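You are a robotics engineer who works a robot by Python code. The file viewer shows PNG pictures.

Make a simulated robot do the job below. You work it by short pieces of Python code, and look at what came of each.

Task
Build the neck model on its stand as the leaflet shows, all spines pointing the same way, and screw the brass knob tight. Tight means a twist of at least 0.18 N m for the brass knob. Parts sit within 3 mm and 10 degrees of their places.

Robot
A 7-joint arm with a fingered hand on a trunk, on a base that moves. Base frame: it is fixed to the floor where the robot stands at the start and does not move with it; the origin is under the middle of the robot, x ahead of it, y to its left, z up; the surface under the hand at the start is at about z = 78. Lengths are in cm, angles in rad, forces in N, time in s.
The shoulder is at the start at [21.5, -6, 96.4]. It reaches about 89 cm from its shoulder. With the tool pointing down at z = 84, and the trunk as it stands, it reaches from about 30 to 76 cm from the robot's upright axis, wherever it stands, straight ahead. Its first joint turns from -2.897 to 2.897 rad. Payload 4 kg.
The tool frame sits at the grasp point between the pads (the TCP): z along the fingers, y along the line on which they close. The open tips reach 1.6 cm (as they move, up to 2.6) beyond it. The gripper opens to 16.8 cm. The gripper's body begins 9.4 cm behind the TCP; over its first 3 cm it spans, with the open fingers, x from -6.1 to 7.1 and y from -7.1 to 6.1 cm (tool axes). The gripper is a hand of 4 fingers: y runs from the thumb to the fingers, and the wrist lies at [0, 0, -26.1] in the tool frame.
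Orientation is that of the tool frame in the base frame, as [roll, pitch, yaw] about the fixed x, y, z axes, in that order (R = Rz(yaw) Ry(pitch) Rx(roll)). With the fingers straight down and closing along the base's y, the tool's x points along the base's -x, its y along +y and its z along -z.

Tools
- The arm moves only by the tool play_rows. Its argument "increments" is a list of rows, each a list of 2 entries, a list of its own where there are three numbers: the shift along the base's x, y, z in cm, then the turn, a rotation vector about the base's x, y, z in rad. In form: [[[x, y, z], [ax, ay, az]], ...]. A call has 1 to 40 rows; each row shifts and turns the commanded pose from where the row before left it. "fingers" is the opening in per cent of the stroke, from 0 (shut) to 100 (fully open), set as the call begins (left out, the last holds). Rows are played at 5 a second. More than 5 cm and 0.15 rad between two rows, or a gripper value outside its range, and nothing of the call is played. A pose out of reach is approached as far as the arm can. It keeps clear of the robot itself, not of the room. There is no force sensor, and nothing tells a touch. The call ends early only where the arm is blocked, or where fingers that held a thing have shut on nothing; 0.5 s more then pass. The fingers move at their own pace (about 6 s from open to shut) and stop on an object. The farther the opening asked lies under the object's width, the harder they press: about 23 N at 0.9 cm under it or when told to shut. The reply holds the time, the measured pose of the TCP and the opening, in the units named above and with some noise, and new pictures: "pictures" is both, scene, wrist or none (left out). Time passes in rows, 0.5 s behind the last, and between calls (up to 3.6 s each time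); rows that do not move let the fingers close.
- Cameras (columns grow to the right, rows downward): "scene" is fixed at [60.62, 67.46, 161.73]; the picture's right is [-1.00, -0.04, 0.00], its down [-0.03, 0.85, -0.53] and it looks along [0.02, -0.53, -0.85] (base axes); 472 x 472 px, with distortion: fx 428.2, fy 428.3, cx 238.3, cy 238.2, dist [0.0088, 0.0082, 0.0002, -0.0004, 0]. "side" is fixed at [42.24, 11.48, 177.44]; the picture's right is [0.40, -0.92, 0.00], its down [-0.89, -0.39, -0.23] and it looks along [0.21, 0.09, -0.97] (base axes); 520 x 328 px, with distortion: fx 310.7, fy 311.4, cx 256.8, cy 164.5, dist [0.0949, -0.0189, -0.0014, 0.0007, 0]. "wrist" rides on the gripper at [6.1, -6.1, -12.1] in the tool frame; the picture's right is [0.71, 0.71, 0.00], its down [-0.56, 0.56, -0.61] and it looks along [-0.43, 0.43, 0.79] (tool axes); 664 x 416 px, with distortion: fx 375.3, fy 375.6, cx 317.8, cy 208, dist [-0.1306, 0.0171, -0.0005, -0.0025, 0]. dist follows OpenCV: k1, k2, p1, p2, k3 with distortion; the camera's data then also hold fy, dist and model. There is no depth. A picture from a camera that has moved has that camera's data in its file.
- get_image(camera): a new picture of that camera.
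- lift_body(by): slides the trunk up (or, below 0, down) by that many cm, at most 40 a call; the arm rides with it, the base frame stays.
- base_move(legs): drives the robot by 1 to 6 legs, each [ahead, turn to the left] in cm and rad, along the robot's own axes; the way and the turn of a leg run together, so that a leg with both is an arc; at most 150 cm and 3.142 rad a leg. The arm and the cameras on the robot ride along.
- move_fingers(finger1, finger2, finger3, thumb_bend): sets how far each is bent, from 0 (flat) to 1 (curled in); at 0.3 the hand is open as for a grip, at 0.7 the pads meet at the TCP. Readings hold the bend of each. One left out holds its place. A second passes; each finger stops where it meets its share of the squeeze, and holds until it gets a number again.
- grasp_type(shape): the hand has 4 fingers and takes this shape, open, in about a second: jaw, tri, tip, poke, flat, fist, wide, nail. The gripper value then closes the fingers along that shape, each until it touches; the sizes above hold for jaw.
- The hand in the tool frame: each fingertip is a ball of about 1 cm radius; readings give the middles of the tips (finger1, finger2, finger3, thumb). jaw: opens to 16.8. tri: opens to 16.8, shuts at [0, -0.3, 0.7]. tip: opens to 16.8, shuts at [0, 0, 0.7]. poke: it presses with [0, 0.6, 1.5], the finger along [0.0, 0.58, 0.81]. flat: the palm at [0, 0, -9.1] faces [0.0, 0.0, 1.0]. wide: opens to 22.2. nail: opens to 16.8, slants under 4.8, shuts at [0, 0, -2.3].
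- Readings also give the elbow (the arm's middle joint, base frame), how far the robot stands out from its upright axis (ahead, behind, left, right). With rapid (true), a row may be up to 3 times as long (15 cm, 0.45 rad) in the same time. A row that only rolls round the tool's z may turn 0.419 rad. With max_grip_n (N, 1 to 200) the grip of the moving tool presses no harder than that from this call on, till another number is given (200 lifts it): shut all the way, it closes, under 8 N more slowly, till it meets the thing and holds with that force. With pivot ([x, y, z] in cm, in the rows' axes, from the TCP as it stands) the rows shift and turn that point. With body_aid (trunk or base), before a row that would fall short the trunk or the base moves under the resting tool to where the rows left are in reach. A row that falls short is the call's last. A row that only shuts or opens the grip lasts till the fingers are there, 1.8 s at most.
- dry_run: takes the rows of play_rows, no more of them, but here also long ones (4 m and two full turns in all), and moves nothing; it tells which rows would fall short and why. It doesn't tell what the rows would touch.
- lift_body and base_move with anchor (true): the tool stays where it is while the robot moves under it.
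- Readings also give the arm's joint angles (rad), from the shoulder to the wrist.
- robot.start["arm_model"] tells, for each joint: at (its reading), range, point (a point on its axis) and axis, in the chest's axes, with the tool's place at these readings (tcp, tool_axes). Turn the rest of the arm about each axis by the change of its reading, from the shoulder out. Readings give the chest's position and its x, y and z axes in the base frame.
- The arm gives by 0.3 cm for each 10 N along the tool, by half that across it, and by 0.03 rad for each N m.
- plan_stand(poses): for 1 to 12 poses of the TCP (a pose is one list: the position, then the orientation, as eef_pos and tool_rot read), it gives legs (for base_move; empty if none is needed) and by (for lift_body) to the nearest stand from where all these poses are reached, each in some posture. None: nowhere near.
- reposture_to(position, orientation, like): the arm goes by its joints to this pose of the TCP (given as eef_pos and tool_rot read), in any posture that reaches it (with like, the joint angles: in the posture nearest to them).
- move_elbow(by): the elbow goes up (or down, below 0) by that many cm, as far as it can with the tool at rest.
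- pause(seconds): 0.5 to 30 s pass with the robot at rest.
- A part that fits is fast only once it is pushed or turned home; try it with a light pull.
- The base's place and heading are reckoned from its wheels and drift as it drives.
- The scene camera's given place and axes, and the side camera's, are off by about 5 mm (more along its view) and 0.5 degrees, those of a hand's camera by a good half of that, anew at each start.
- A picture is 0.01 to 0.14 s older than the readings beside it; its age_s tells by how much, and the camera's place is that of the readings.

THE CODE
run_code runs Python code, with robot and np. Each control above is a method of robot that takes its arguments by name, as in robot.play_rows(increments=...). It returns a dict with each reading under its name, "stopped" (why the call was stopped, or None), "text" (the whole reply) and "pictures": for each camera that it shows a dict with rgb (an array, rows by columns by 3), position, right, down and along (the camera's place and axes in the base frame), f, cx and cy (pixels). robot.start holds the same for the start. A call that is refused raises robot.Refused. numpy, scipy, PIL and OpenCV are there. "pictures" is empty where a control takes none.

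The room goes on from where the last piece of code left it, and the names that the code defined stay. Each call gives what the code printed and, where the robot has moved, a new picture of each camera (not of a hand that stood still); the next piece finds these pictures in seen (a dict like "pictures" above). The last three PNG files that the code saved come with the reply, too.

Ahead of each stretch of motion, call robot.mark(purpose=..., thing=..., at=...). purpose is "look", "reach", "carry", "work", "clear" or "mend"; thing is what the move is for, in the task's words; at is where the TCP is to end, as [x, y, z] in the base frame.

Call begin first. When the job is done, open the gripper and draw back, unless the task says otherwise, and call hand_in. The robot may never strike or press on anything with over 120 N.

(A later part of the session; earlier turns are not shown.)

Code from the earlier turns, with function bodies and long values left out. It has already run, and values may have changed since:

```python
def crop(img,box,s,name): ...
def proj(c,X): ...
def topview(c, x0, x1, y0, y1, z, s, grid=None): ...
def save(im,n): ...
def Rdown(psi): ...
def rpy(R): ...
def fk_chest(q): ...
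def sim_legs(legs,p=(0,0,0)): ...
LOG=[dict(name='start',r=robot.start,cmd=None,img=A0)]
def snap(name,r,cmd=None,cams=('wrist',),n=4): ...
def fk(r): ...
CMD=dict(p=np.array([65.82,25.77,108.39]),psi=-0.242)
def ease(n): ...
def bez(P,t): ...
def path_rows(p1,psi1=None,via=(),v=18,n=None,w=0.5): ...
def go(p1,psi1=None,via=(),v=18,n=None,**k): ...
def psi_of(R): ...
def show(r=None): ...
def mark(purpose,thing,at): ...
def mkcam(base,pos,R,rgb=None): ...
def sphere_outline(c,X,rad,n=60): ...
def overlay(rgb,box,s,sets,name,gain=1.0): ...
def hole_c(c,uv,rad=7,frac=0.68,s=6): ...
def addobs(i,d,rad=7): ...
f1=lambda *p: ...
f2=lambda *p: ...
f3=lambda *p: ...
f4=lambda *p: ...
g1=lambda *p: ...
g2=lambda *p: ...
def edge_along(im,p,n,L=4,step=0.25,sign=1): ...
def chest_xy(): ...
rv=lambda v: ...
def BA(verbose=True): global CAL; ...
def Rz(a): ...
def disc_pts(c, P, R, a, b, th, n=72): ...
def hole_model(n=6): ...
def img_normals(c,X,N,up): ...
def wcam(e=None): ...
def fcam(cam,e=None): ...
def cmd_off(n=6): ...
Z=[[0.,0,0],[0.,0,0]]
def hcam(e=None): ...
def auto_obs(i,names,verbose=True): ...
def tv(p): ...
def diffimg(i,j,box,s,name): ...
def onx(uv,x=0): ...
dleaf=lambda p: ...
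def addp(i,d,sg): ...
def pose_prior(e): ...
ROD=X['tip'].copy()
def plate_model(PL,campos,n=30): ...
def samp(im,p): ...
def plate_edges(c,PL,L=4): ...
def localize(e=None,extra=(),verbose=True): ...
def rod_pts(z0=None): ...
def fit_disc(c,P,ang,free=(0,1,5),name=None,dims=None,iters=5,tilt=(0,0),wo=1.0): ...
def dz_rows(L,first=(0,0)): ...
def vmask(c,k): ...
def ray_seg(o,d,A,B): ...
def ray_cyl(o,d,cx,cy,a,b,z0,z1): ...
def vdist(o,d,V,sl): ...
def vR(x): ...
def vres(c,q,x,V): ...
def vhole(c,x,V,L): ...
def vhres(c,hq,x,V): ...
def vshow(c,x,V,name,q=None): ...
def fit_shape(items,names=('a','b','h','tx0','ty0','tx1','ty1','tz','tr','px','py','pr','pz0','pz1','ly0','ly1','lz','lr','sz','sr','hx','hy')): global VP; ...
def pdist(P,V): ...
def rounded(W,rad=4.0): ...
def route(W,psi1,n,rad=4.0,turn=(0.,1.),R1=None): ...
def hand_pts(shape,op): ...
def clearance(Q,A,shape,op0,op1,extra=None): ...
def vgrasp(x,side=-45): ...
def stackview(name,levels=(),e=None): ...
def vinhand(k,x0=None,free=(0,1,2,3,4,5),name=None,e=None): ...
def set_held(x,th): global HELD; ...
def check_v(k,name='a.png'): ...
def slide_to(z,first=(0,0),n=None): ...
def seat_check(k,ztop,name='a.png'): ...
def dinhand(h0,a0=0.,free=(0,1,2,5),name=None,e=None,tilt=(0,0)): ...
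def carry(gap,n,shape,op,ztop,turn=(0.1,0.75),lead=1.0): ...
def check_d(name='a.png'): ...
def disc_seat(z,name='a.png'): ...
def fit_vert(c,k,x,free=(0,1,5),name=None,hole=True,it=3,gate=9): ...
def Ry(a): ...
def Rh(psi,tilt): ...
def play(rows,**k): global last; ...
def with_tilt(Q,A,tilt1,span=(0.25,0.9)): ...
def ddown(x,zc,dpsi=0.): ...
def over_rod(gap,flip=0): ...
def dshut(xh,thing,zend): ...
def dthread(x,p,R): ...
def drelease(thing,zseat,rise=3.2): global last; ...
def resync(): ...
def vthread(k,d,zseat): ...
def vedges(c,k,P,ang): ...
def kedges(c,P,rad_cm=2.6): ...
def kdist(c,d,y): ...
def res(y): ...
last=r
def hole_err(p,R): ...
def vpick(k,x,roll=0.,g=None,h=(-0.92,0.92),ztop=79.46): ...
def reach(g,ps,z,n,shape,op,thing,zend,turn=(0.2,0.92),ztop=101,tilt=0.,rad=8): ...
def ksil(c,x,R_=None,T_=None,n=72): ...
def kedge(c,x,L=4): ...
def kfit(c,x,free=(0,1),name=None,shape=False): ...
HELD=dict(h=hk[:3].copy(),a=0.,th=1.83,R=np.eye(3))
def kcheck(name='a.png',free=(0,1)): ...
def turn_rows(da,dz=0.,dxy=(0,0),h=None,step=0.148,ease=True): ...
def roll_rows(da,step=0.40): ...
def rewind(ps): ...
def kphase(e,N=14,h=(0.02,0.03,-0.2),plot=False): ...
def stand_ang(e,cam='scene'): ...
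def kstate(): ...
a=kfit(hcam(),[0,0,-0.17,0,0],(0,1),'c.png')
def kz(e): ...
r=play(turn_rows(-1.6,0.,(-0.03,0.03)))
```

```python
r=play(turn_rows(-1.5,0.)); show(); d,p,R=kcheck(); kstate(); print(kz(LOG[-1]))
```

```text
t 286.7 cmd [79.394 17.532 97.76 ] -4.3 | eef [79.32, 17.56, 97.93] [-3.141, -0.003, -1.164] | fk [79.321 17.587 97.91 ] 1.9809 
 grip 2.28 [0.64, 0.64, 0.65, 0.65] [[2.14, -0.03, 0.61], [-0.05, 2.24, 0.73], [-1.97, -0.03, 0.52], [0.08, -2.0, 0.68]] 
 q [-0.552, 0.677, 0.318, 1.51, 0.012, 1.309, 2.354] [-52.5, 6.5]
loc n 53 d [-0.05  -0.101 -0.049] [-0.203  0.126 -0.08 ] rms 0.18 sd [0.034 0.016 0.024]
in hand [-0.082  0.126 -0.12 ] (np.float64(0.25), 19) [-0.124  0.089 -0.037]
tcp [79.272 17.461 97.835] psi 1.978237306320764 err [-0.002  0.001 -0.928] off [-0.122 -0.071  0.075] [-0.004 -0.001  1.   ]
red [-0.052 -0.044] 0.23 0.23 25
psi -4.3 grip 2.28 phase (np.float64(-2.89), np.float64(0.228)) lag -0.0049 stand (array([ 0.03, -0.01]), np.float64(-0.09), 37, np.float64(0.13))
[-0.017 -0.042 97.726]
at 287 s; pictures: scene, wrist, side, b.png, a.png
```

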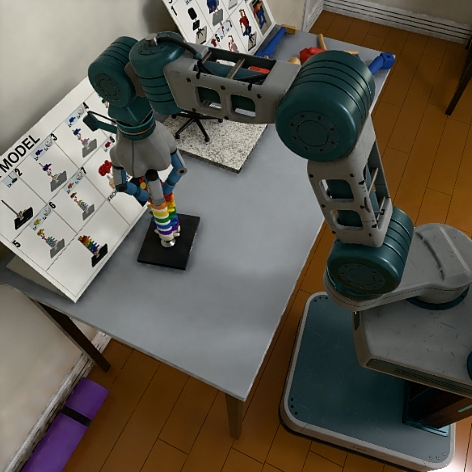

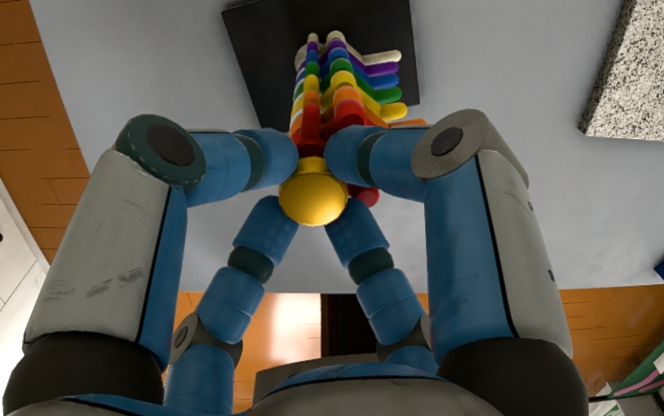

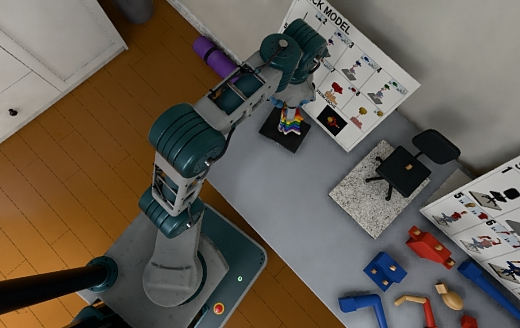

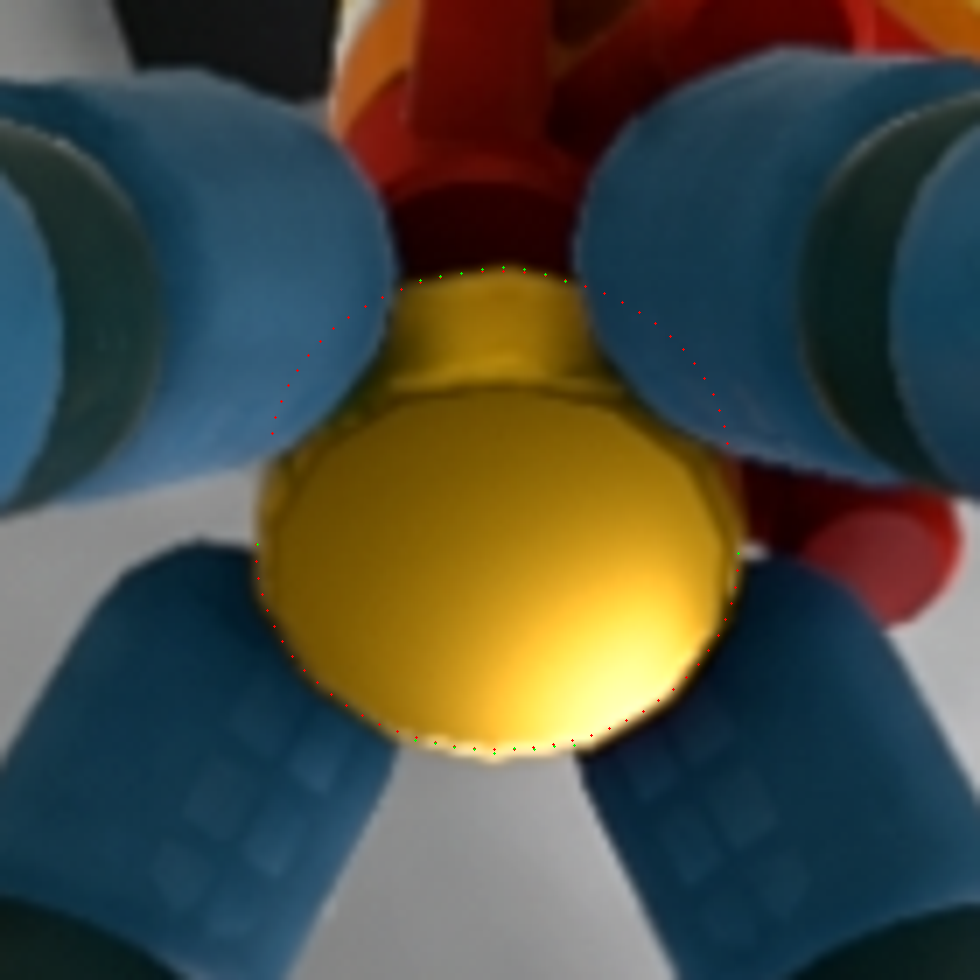

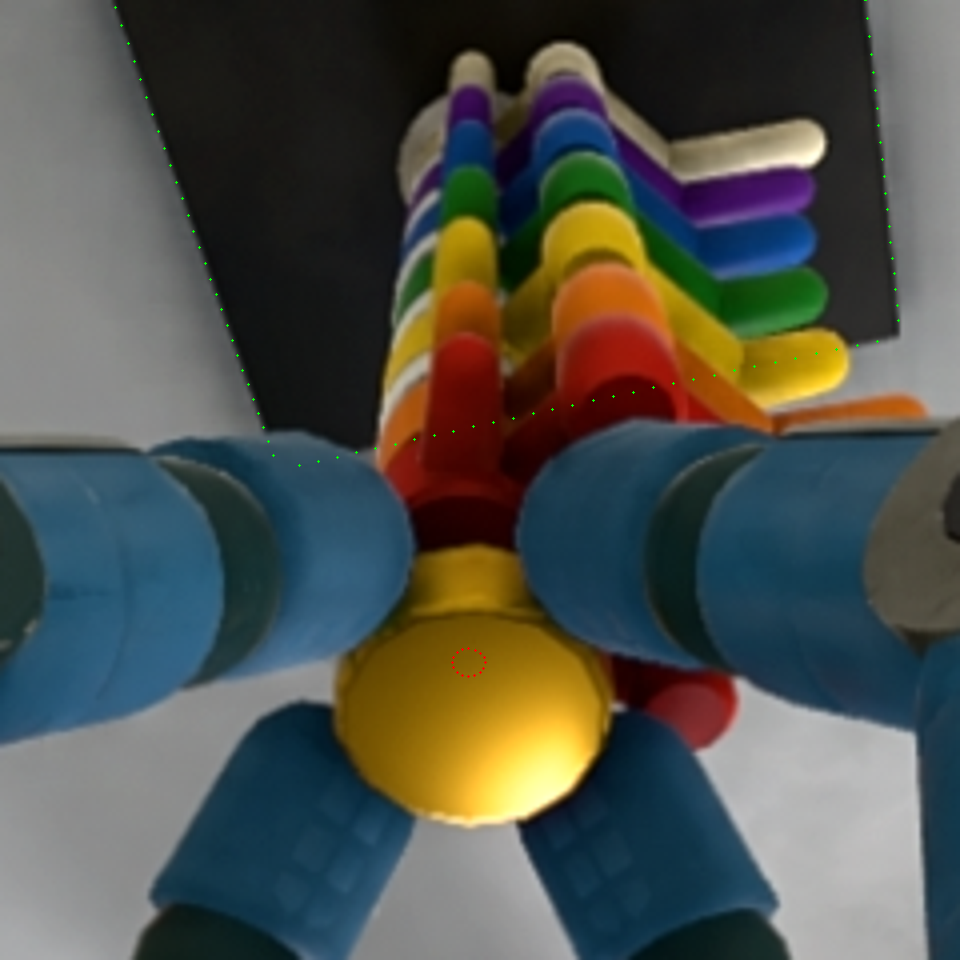

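```python
def rewind(ps,t):
    mark('reach','brass knob',t)
    r=play([Z,[(np.array(t)-CMD['p']).tolist(),[0,0,0.14]]]+roll_rows(ps-CMD['psi']-0.14),fingers=22); show()
    HELD['h']=np.array([0,0,-0.15]); d,p,R=kcheck(); kstate(); print(kz(LOG[-1]))
rewind(0.7,[79.25,17.37,97.78])
op=[e_ for e_ in LOG[-20:] if abs(e_['cmd']['psi']-0.7)<0.01 and e_['r']['grip_width']>3.3]
ims=[]
for e_ in op:
    c=fcam('scene',e_); u=proj(c,ROD).astype(int); ims.append(c['rgb'][u[1]-20:u[1]+16,u[0]-18:u[0]+18])
    try: print(kfit(c,np.r_[ROD[:2],97.85,0,0],(0,2))[:3])
    except Exception as ex: print(ex)
im=np.vstack([np.hstack(ims[:2]),np.hstack(ims[2:4])]); crop(im,(0,0,72,72),14,'c.png')
```

```text
t 291.0 cmd [79.25 17.37 97.78] 0.7 | eef [79.28, 17.42, 97.87] [-3.139, 0.0, -2.438] | fk [79.319 17.475 98.045] 0.7058 
 grip 3.69 [0.61, 0.61, 0.62, 0.61] [[2.84, 0.08, 0.72], [-0.01, 2.91, 0.71], [-2.69, 0.01, 0.56], [0.0, -2.74, 0.7]] 
 q [0.042, -0.15, 0.218, 1.648, 0.007, 1.272, -2.416] [-52.5, 6.5]
loc n 19 d [-0.023  0.003  0.003] [0.032 0.056 0.212] rms 0.35 sd [0.02 0.06 0.05]
in hand [-0.022 -0.019 -0.15 ] (np.float64(0.35), 66) [-0.023 -0.017 -0.151]
tcp [79.258 17.444 97.948] psi 0.7043687274758941 err [ 0.045  0.069 -0.845] off [0.008 0.074 0.168] [ 0.    -0.003  1.   ]
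red [0.047 0.177] -0.04 0.36 24
psi 0.7 grip 3.69 phase (np.float64(-4.57), np.float64(0.201)) lag 0.0042 stand (array([ 0.03, -0.01]), np.float64(-0.1), 37, np.float64(0.13))
[ 0.032 -0.004 97.864]
(array([79.513, 17.371, 97.96 ,  0.   ,  0.   ]), np.float64(0.53), 48)
(array([79.54 , 17.371, 97.838,  0.   ,  0.   ]), np.float64(0.53), 47)
(array([79.53 , 17.371, 97.753,  0.   ,  0.   ]), np.float64(0.58), 48)
(array([79.457, 17.371, 97.665,  0.   ,  0.   ]), np.float64(0.44), 45)
at 291 s; pictures: scene, wrist, side, b.png, a.png, c.png
```

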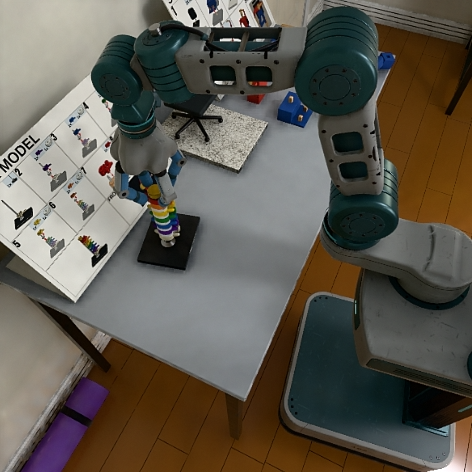

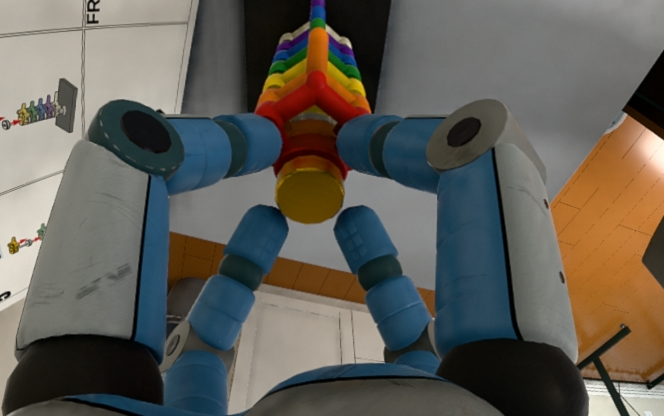

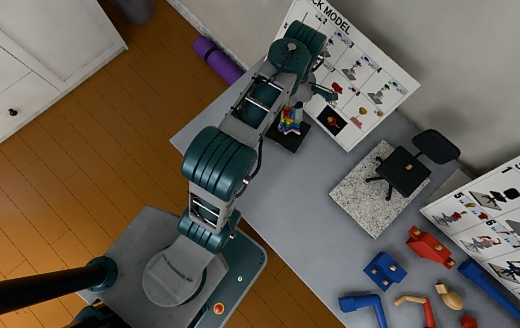

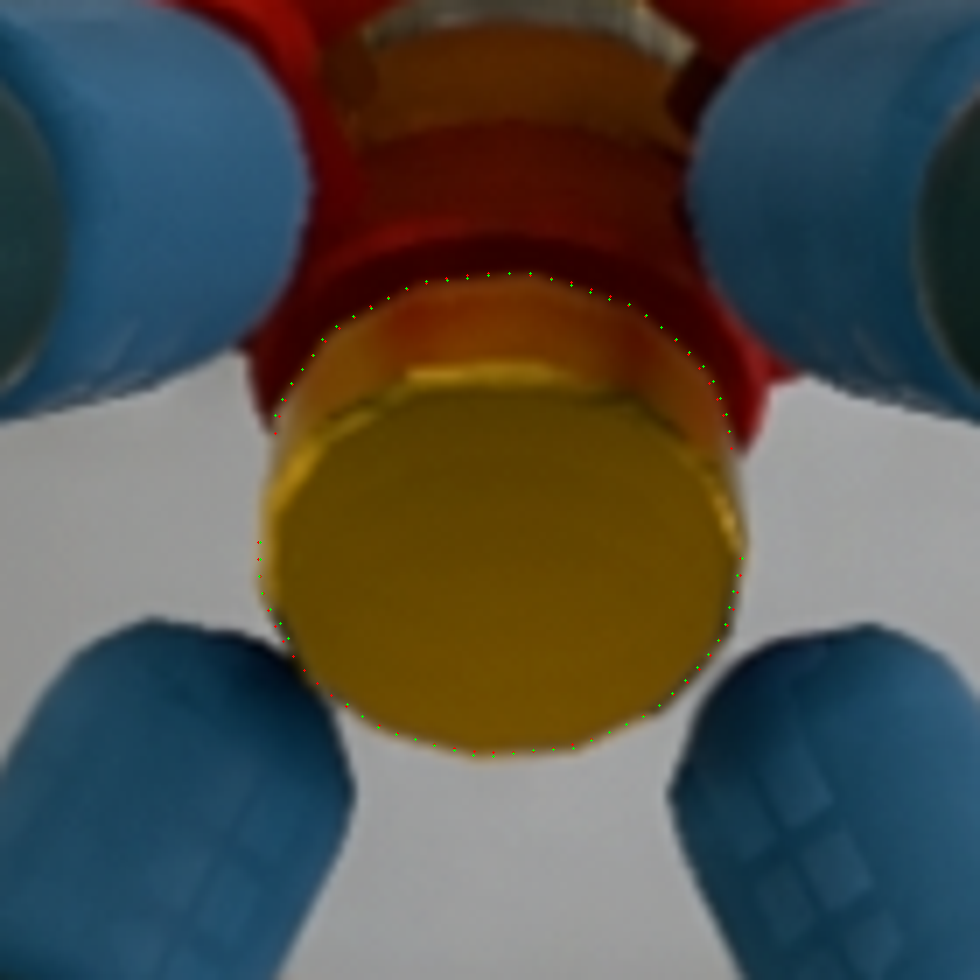

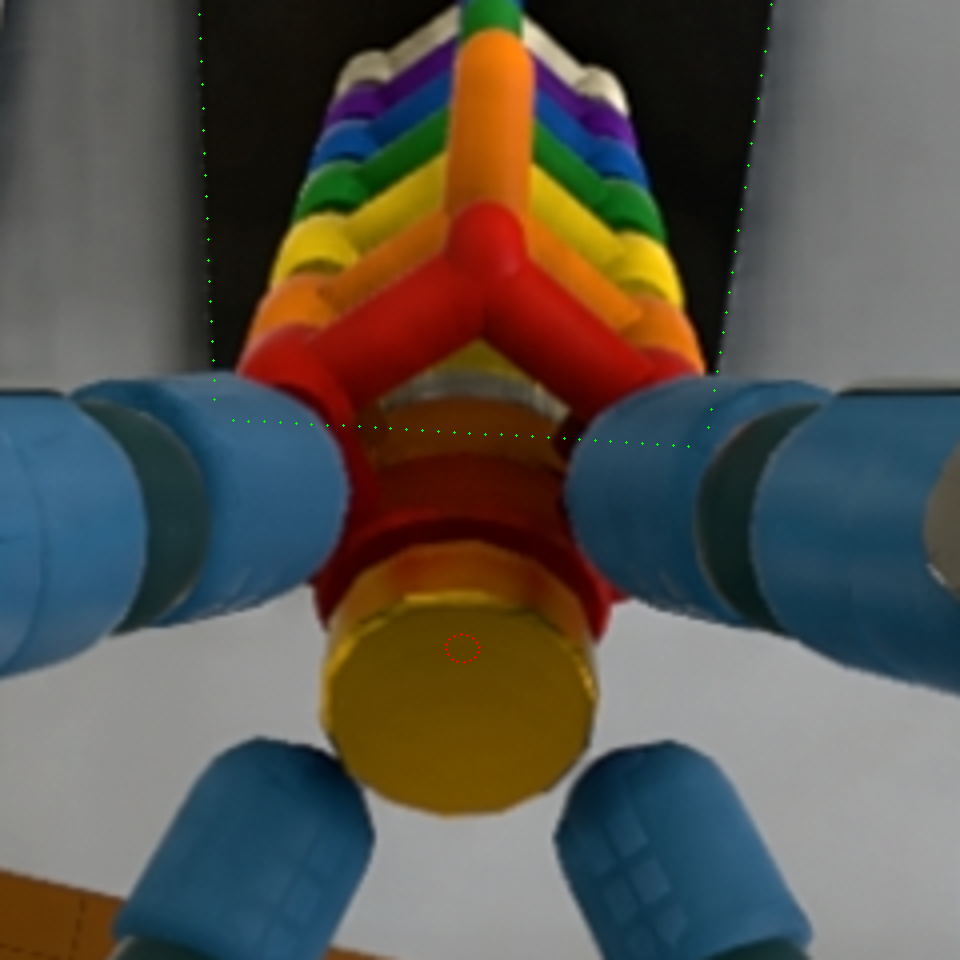

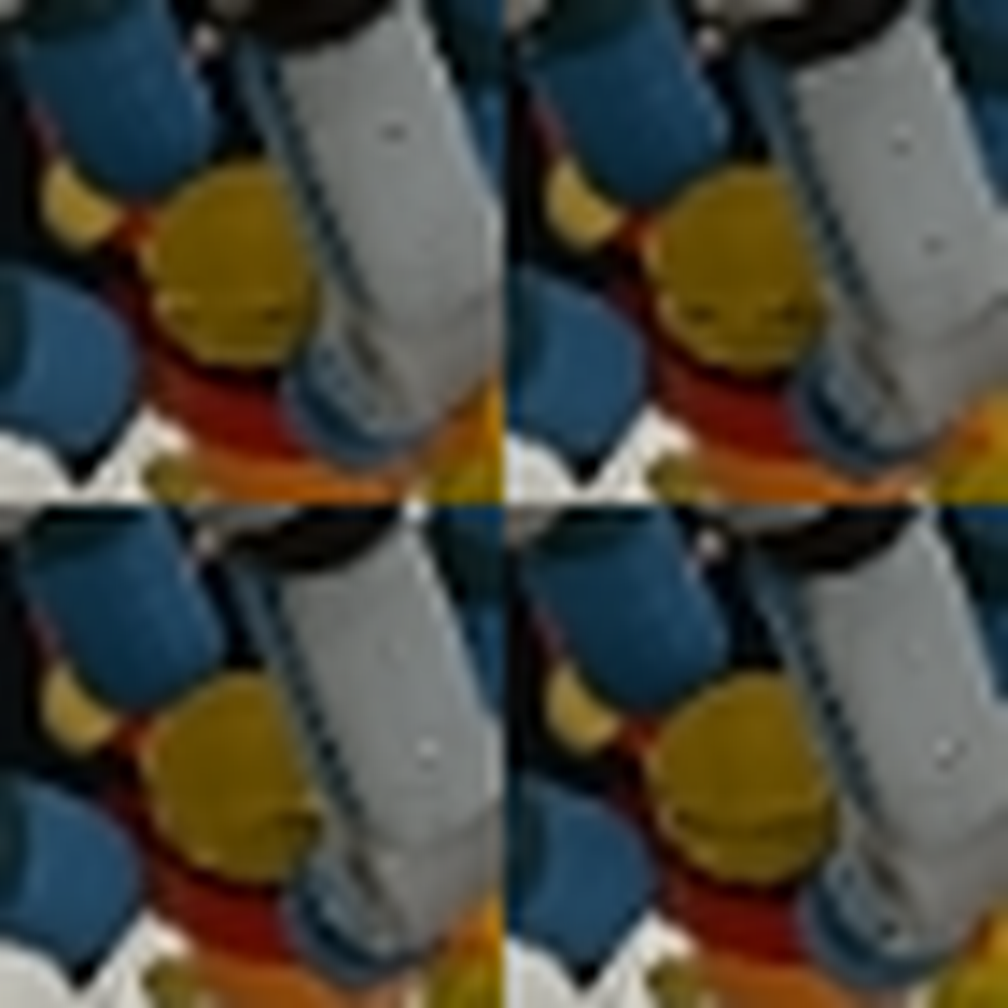

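```python
def stroke(parts,dz=-0.05,N=5):
    mark('work','brass knob',CMD['p']+[0,0,dz])
    r=play([Z],fingers=0,max_grip_n=N)
    e=snap('k',last,dict(CMD),('wrist','scene')); a=kfit(hcam(),[0,0,-0.13,0,0],(0,1),'c.png'); print(a[:3]); ph0=kstate()[0]
    HELD['h']=a[0][:3].copy(); assert np.linalg.norm(a[0][:2])<0.2 and r['grip_width']<2.8
    for i,da in enumerate(parts):
        if np.linalg.norm(HELD['h'][:2])<0.075: rows=([[[0.,0,dz],[0.,0,-0.14]]]+roll_rows(da+0.14,0.3)) if i==0 else roll_rows(da,0.3)
        else: rows=turn_rows(da,dz if i==0 else 0)
        r=play(rows); print(r['fingertips'],r['joint angles']); d,p,R=kcheck(); ph,lag,sa=kstate(); print(kz(LOG[-1]))
        if r['stopped'] or abs((ph-ph0+12.86)%25.71-12.86)>3 or lag>0.003 or abs(sa+0.09)>0.3: print('RESISTS'); break
stroke([-1.95,-1.55,-1.5])
```

```text
(array([ 0.063,  0.04 , -0.13 ,  0.   ,  0.   ]), np.float64(0.23), 18)
psi 0.7 grip 2.28 phase (np.float64(-2.91), np.float64(0.226)) lag -0.0003 stand (array([ 0.03, -0.  ]), np.float64(-0.09), 37, np.float64(0.13))
[[2.16, 0.06, 0.68], [0.01, 2.08, 0.68], [-2.13, 0.1, 0.55], [-0.03, -2.09, 0.72]] [-0.229, 0.244, 0.23, 1.635, -0.003, 1.278, -0.571]
loc n 50 d [-0.007 -0.01  -0.032] [ 0.002  0.024 -0.046] rms 0.32 sd [0.024 0.015 0.025]
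in hand [ 0.057  0.045 -0.13 ] (np.float64(0.22), 19) [-0.005  0.001 -0.023]
tcp [79.219 17.362 97.786] psi -1.251890129512903 err [ 0.056 -0.054 -0.988] off [-0.031 -0.008  0.056] [-0.002 -0.001  1.   ]
red [ 0.114 -0.062] -0.76 0.46 9
psi -1.25 grip 2.31 phase (np.float64(-0.94), np.float64(0.191)) lag -0.0018 stand (array([ 0.03, -0.01]), np.float64(-0.1), 37, np.float64(0.12))
[-0.006 -0.012 97.76 ]
[[2.16, 0.06, 0.68], [0.01, 2.08, 0.68], [-2.1, -0.02, 0.58], [-0.03, -2.09, 0.72]] [-0.403, 0.494, 0.265, 1.588, -0.016, 1.286, 0.916]
loc n 23 d [-0.027  0.004 -0.019] [ 0.013  0.057 -0.164] rms 0.37 sd [0.022 0.06  0.05 ]
in hand [ 0.027  0.039 -0.13 ] (np.float64(0.25), 20) [-0.055 -0.015  0.008]
tcp [79.267 17.391 97.818] psi -2.802742550879574 err [ 0.011 -0.033 -0.955] off [0.017 0.021 0.088] [-0.004 -0.002  1.   ]
red [ 0.068 -0.028] -0.49 0.29 31
psi -2.8 grip 2.31 phase (np.float64(-1.93), np.float64(0.214)) lag -0.0026 stand (array([ 0.03, -0.01]), np.float64(-0.11), 37, np.float64(0.13))
[ 0.039 -0.021 97.69 ]
[[2.16, 0.06, 0.68], [0.01, 2.08, 0.68], [-2.1, -0.02, 0.58], [-0.03, -2.09, 0.72]] [-0.545, 0.681, 0.316, 1.518, -0.01, 1.304, 2.365]
loc n 52 d [-0.06  -0.097 -0.1  ] [-0.206  0.15  -0.047] rms 0.2 sd [0.035 0.016 0.025]
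in hand [ 0.025  0.028 -0.13 ] (np.float64(0.21), 19) [-0.039 -0.032 -0.001]
tcp [79.216 17.33  97.755] psi 1.9786803053862894 err [-0.055  0.003 -1.019] off [-0.034 -0.04   0.025] [-0.    -0.004  1.   ]
red [ 0.025 -0.024] -1.8 0.08 19
psi -4.3 grip 2.32 phase (np.float64(-0.63), np.float64(0.234)) lag -0.0045 stand (array([ 0.03, -0.01]), np.float64(-0.1), 37, np.float64(0.13))
[-0.01  -0.023 97.651]
at 298 s; pictures: scene, wrist, side, c.png, b.png, a.png
```

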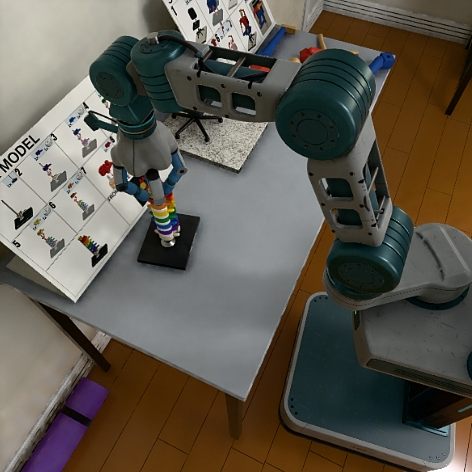

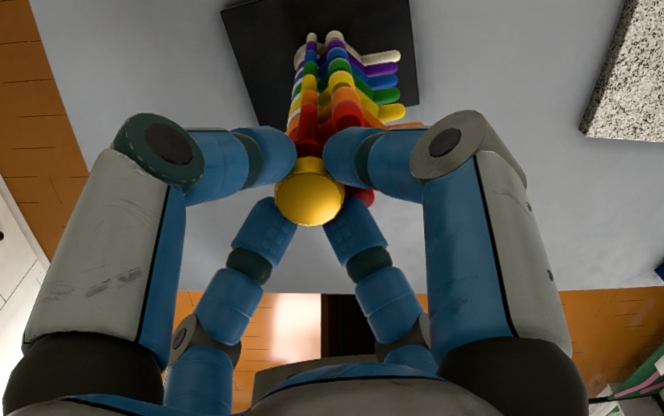

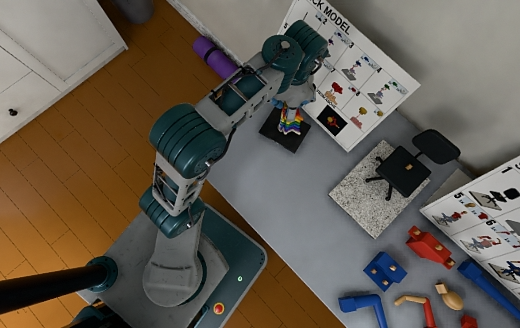

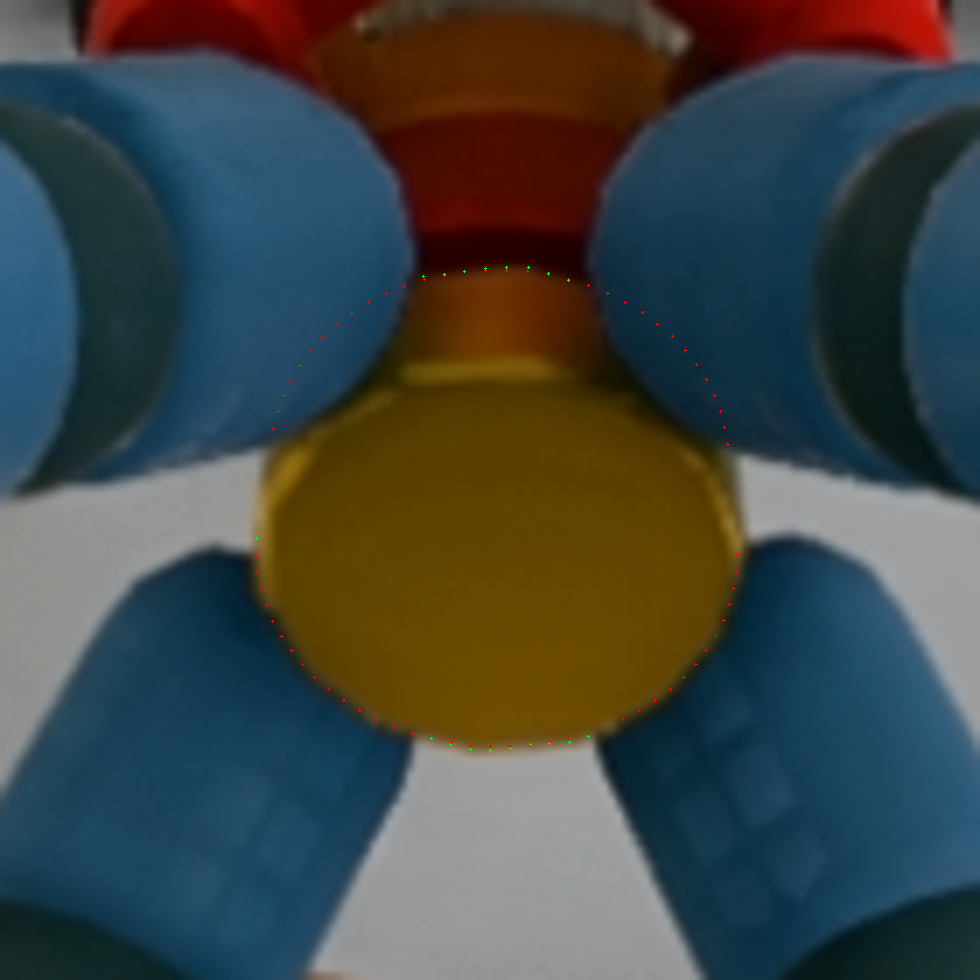

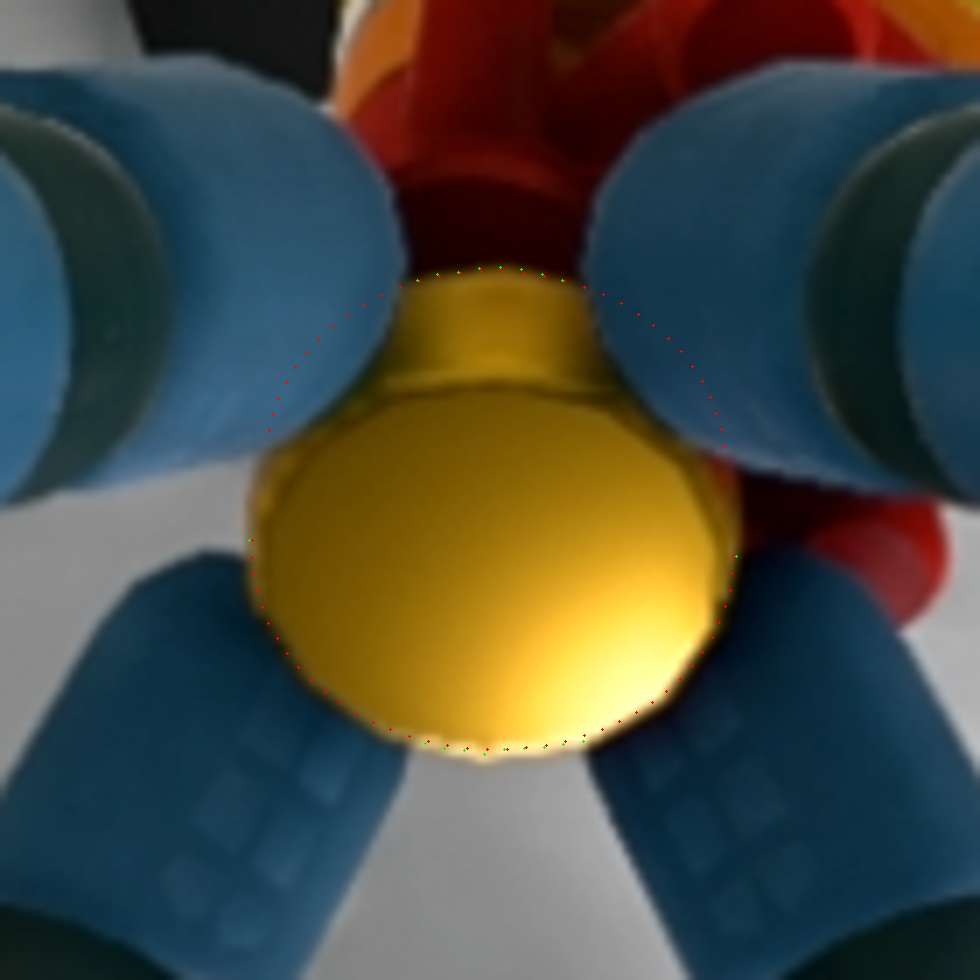

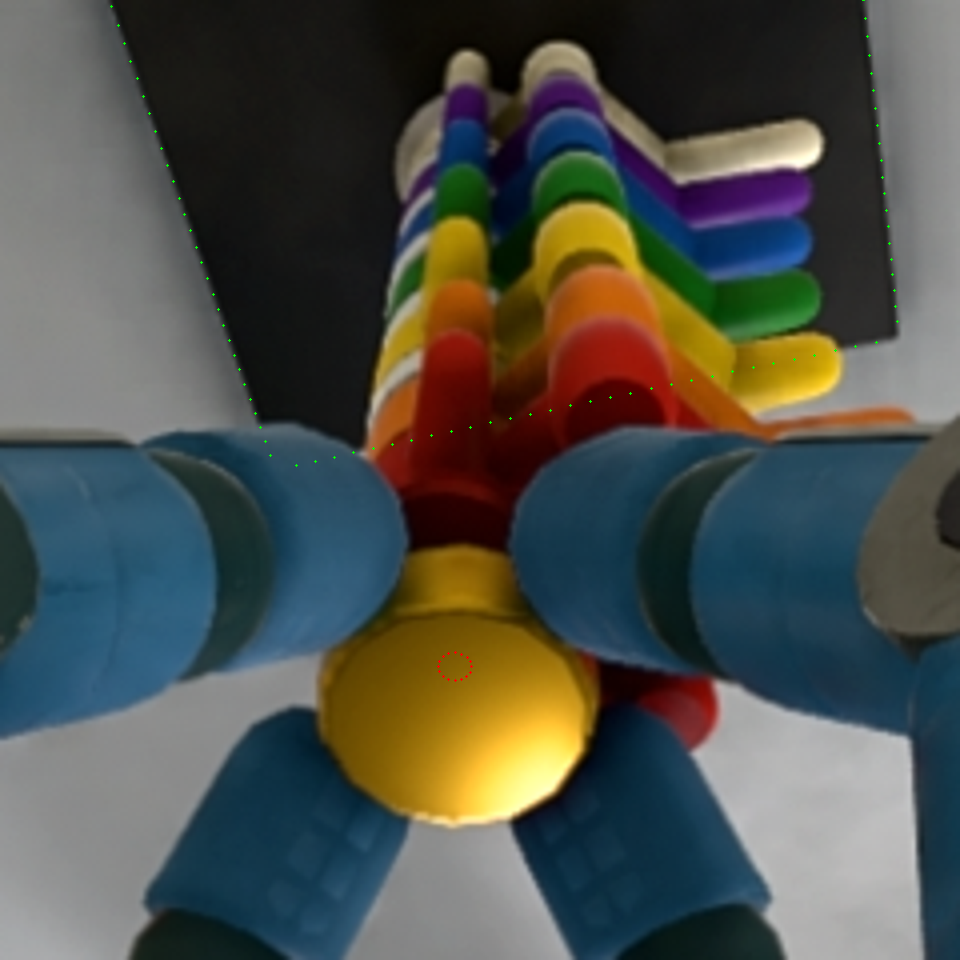

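```python
rewind(0.7,[79.25,17.37,97.78])
stroke([-1.1,-1.1,-1.1,-1.1],dz=-0.02)
```

```text
t 302.2 cmd [79.25 17.37 97.78] 0.7 | eef [79.21, 17.33, 97.91] [3.139, -0.003, -2.437] | fk [79.198 17.398 97.881] 0.7038 
 grip 3.59 [0.61, 0.61, 0.61, 0.61] [[2.74, -0.01, 0.7], [-0.07, 2.78, 0.68], [-2.79, 0.09, 0.68], [0.0, -2.84, 0.73]] 
 q [0.028, -0.129, 0.222, 1.648, 0.009, 1.276, -2.423] [-52.5, 6.5]
loc n 19 d [ 0.013 -0.002 -0.002] [ 0.004 -0.037  0.079] rms 0.23 sd [0.02  0.059 0.049]
in hand [ 0.067  0.001 -0.15 ] (np.float64(0.32), 65) [ 0.038 -0.027 -0.09 ]
tcp [79.22  17.362 97.879] psi 0.7049775291850939 err [-0.004 -0.011 -0.914] off [-0.03  -0.008  0.099] [-0.004  0.002  1.   ]
red [0.104 0.091] -4.06 0.27 36
psi 0.7 grip 3.59 phase (np.float64(-5.09), np.float64(0.179)) lag 0.0049 stand (array([ 0.03, -0.01]), np.float64(-0.09), 37, np.float64(0.12))
[ 0.047 -0.006 97.784]
(array([ 0.022,  0.003, -0.13 ,  0.   ,  0.   ]), np.float64(0.23), 18)
psi 0.7 grip 2.11 phase (np.float64(-3.23), np.float64(0.187)) lag -0.0 stand (array([ 0.03, -0.01]), np.float64(-0.1), 37, np.float64(0.13))
[[2.12, -0.08, 0.76], [0.02, 2.16, 0.76], [-2.06, 0.01, 0.7], [-0.07, -2.12, 0.73]] [-0.108, 0.066, 0.218, 1.651, 0.007, 1.274, -1.381]
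loc n 41 d [-0.045 -0.028 -0.101] [-0.078  0.109  0.09 ] rms 0.16 sd [0.034 0.016 0.028]
in hand [ 0.036  0.009 -0.13 ] (np.float64(0.25), 17) [-0.021 -0.028 -0.032]
tcp [79.213 17.358 97.807] psi -0.3957335621764418 err [ 0.014 -0.02  -0.966] off [-0.037 -0.012  0.047] [-0.002 -0.001  1.   ]
red [ 0.073 -0.033] -4.46 0.38 46
psi -0.4 grip 2.11 phase (np.float64(-1.06), np.float64(0.194)) lag 0.0042 stand (array([ 0.03, -0.01]), np.float64(-0.1), 37, np.float64(0.12))
[ 0.01  -0.028 97.707]
RESISTS
at 305 s; pictures: scene, wrist, side, c.png, b.png, a.png
```

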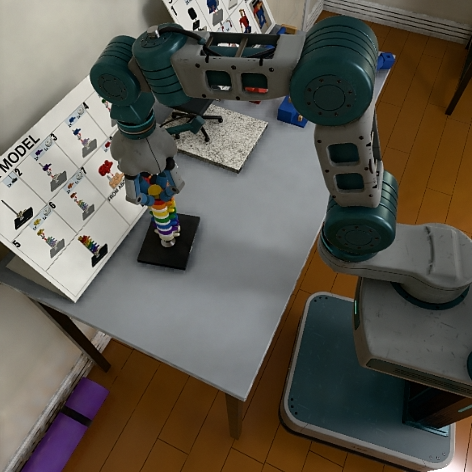

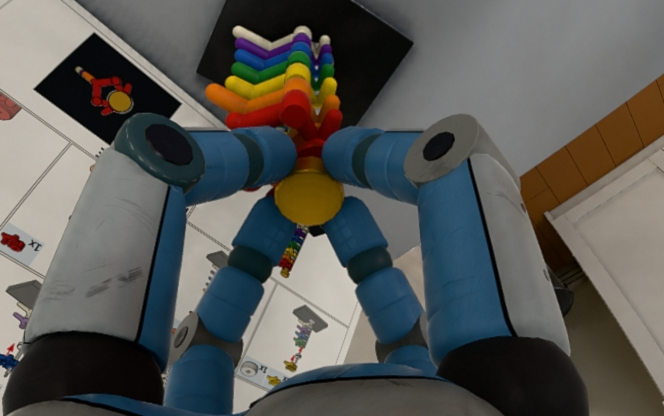

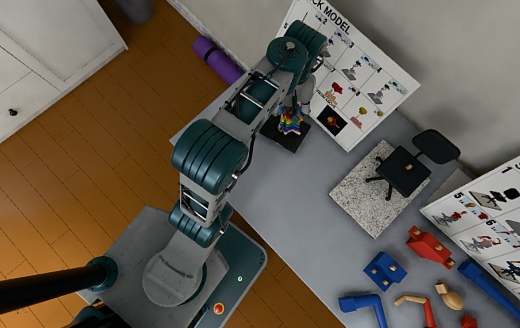

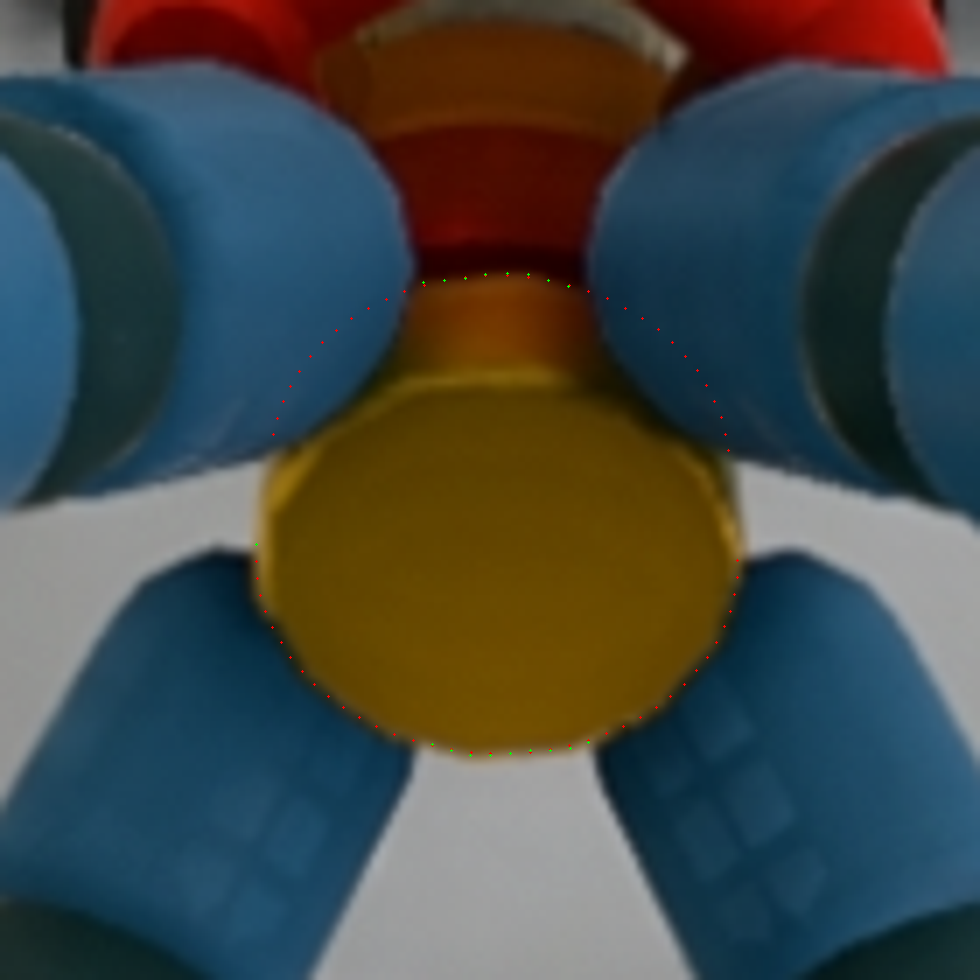

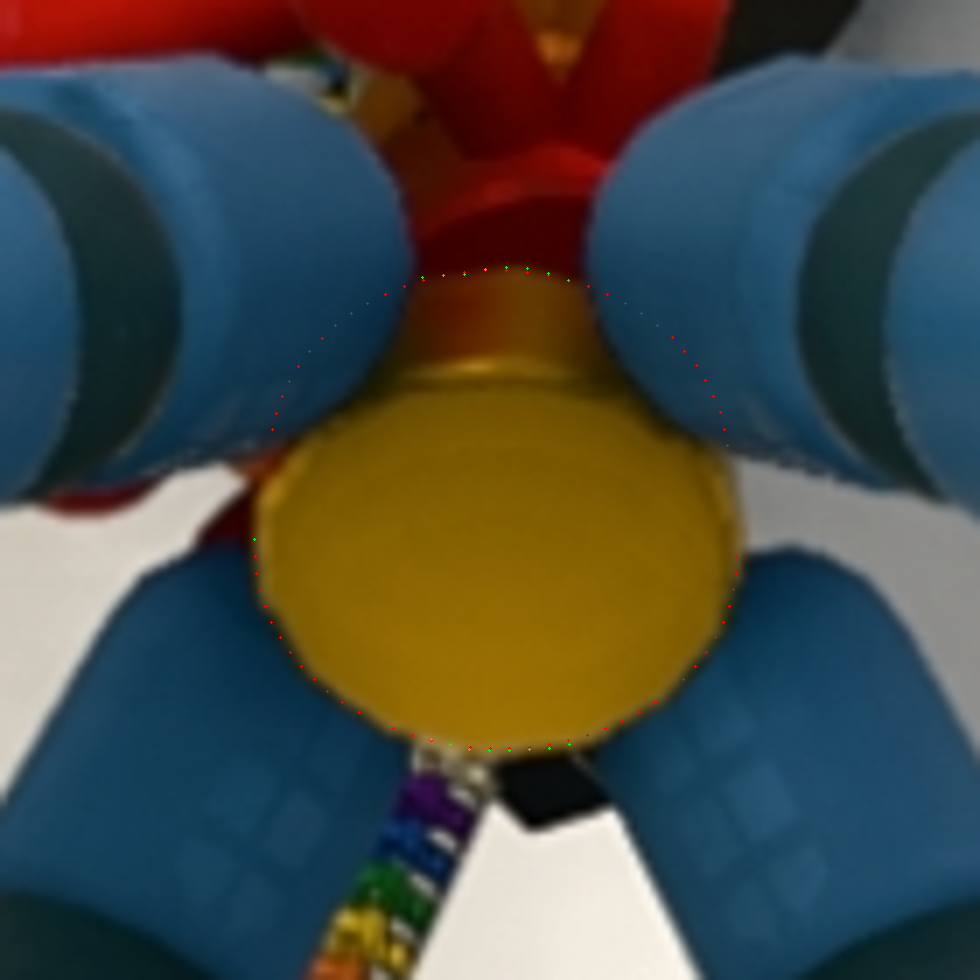

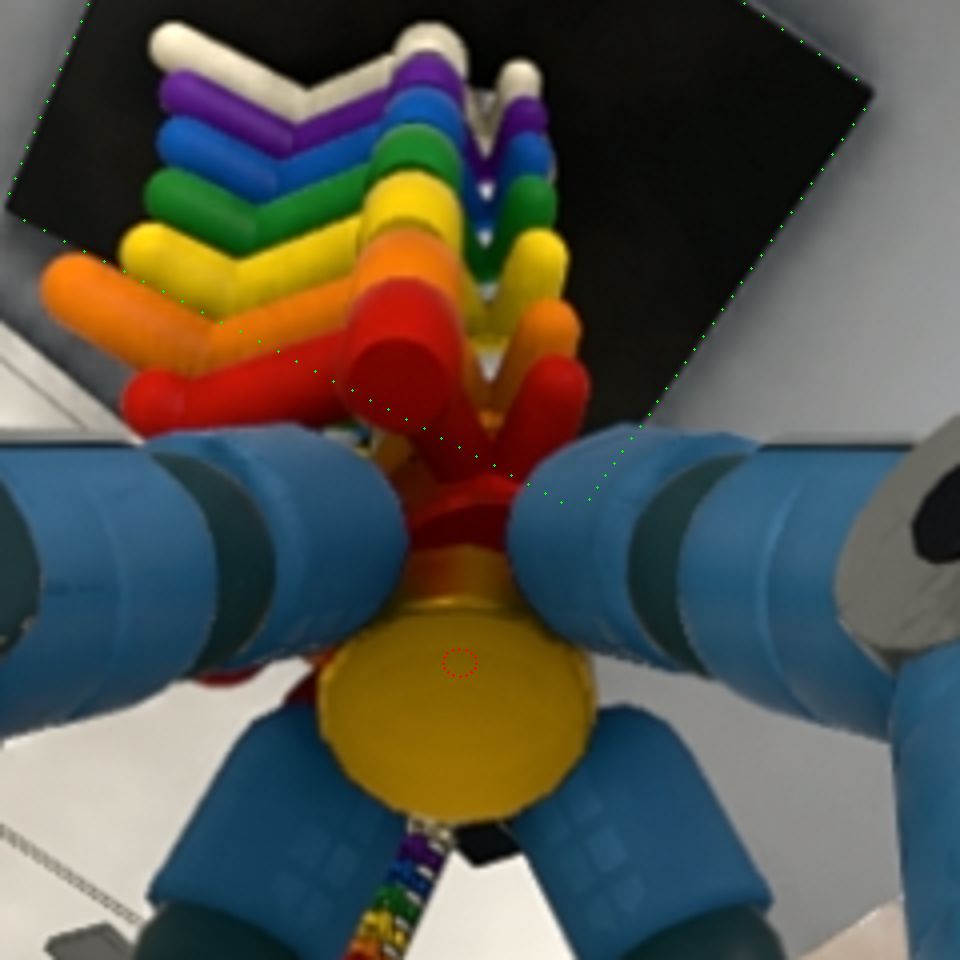

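```python
def tight(da,N):
    r=play(roll_rows(da,0.12),max_grip_n=N); print(r['fingertips'],r['joint angles'],r['stopped']); d,p,R=kcheck(); return kstate()
ph0=-1.06
for i in range(3):
    ph,lag,sa=tight(-0.3,12)
    if abs((ph-ph0+12.86)%25.71-12.86)>3 or lag>0.008 or abs(sa+0.09)>0.3: print('RESISTS'); break
    ph0=ph
```

```text
[[2.05, -0.06, 0.72], [0.02, 2.06, 0.66], [-2.06, 0.01, 0.7], [-0.01, -2.01, 0.63]] [-0.145, 0.12, 0.223, 1.646, 0.0, 1.278, -1.096] None
loc n 51 d [-0.    -0.097 -0.073] [-0.185 -0.009  0.017] rms 0.23 sd [0.039 0.016 0.024]
in hand [ 0.035  0.036 -0.13 ] (np.float64(0.2), 17) [ 0.006  0.015 -0.078]
tcp [79.235 17.369 97.758] psi -0.6918065696952265 err [ 0.027 -0.013 -1.015] off [-0.015 -0.001 -0.002] [-0.005 -0.003  1.   ]
red [ 0.066 -0.001] -4.09 0.23 25
psi -0.7 grip 2.25 phase (np.float64(-2.42), np.float64(0.221)) lag 0.0082 stand (array([ 0.03, -0.01]), np.float64(-0.09), 37, np.float64(0.12))
RESISTS
at 307 s; pictures: scene, wrist, side, b.png, a.png
```

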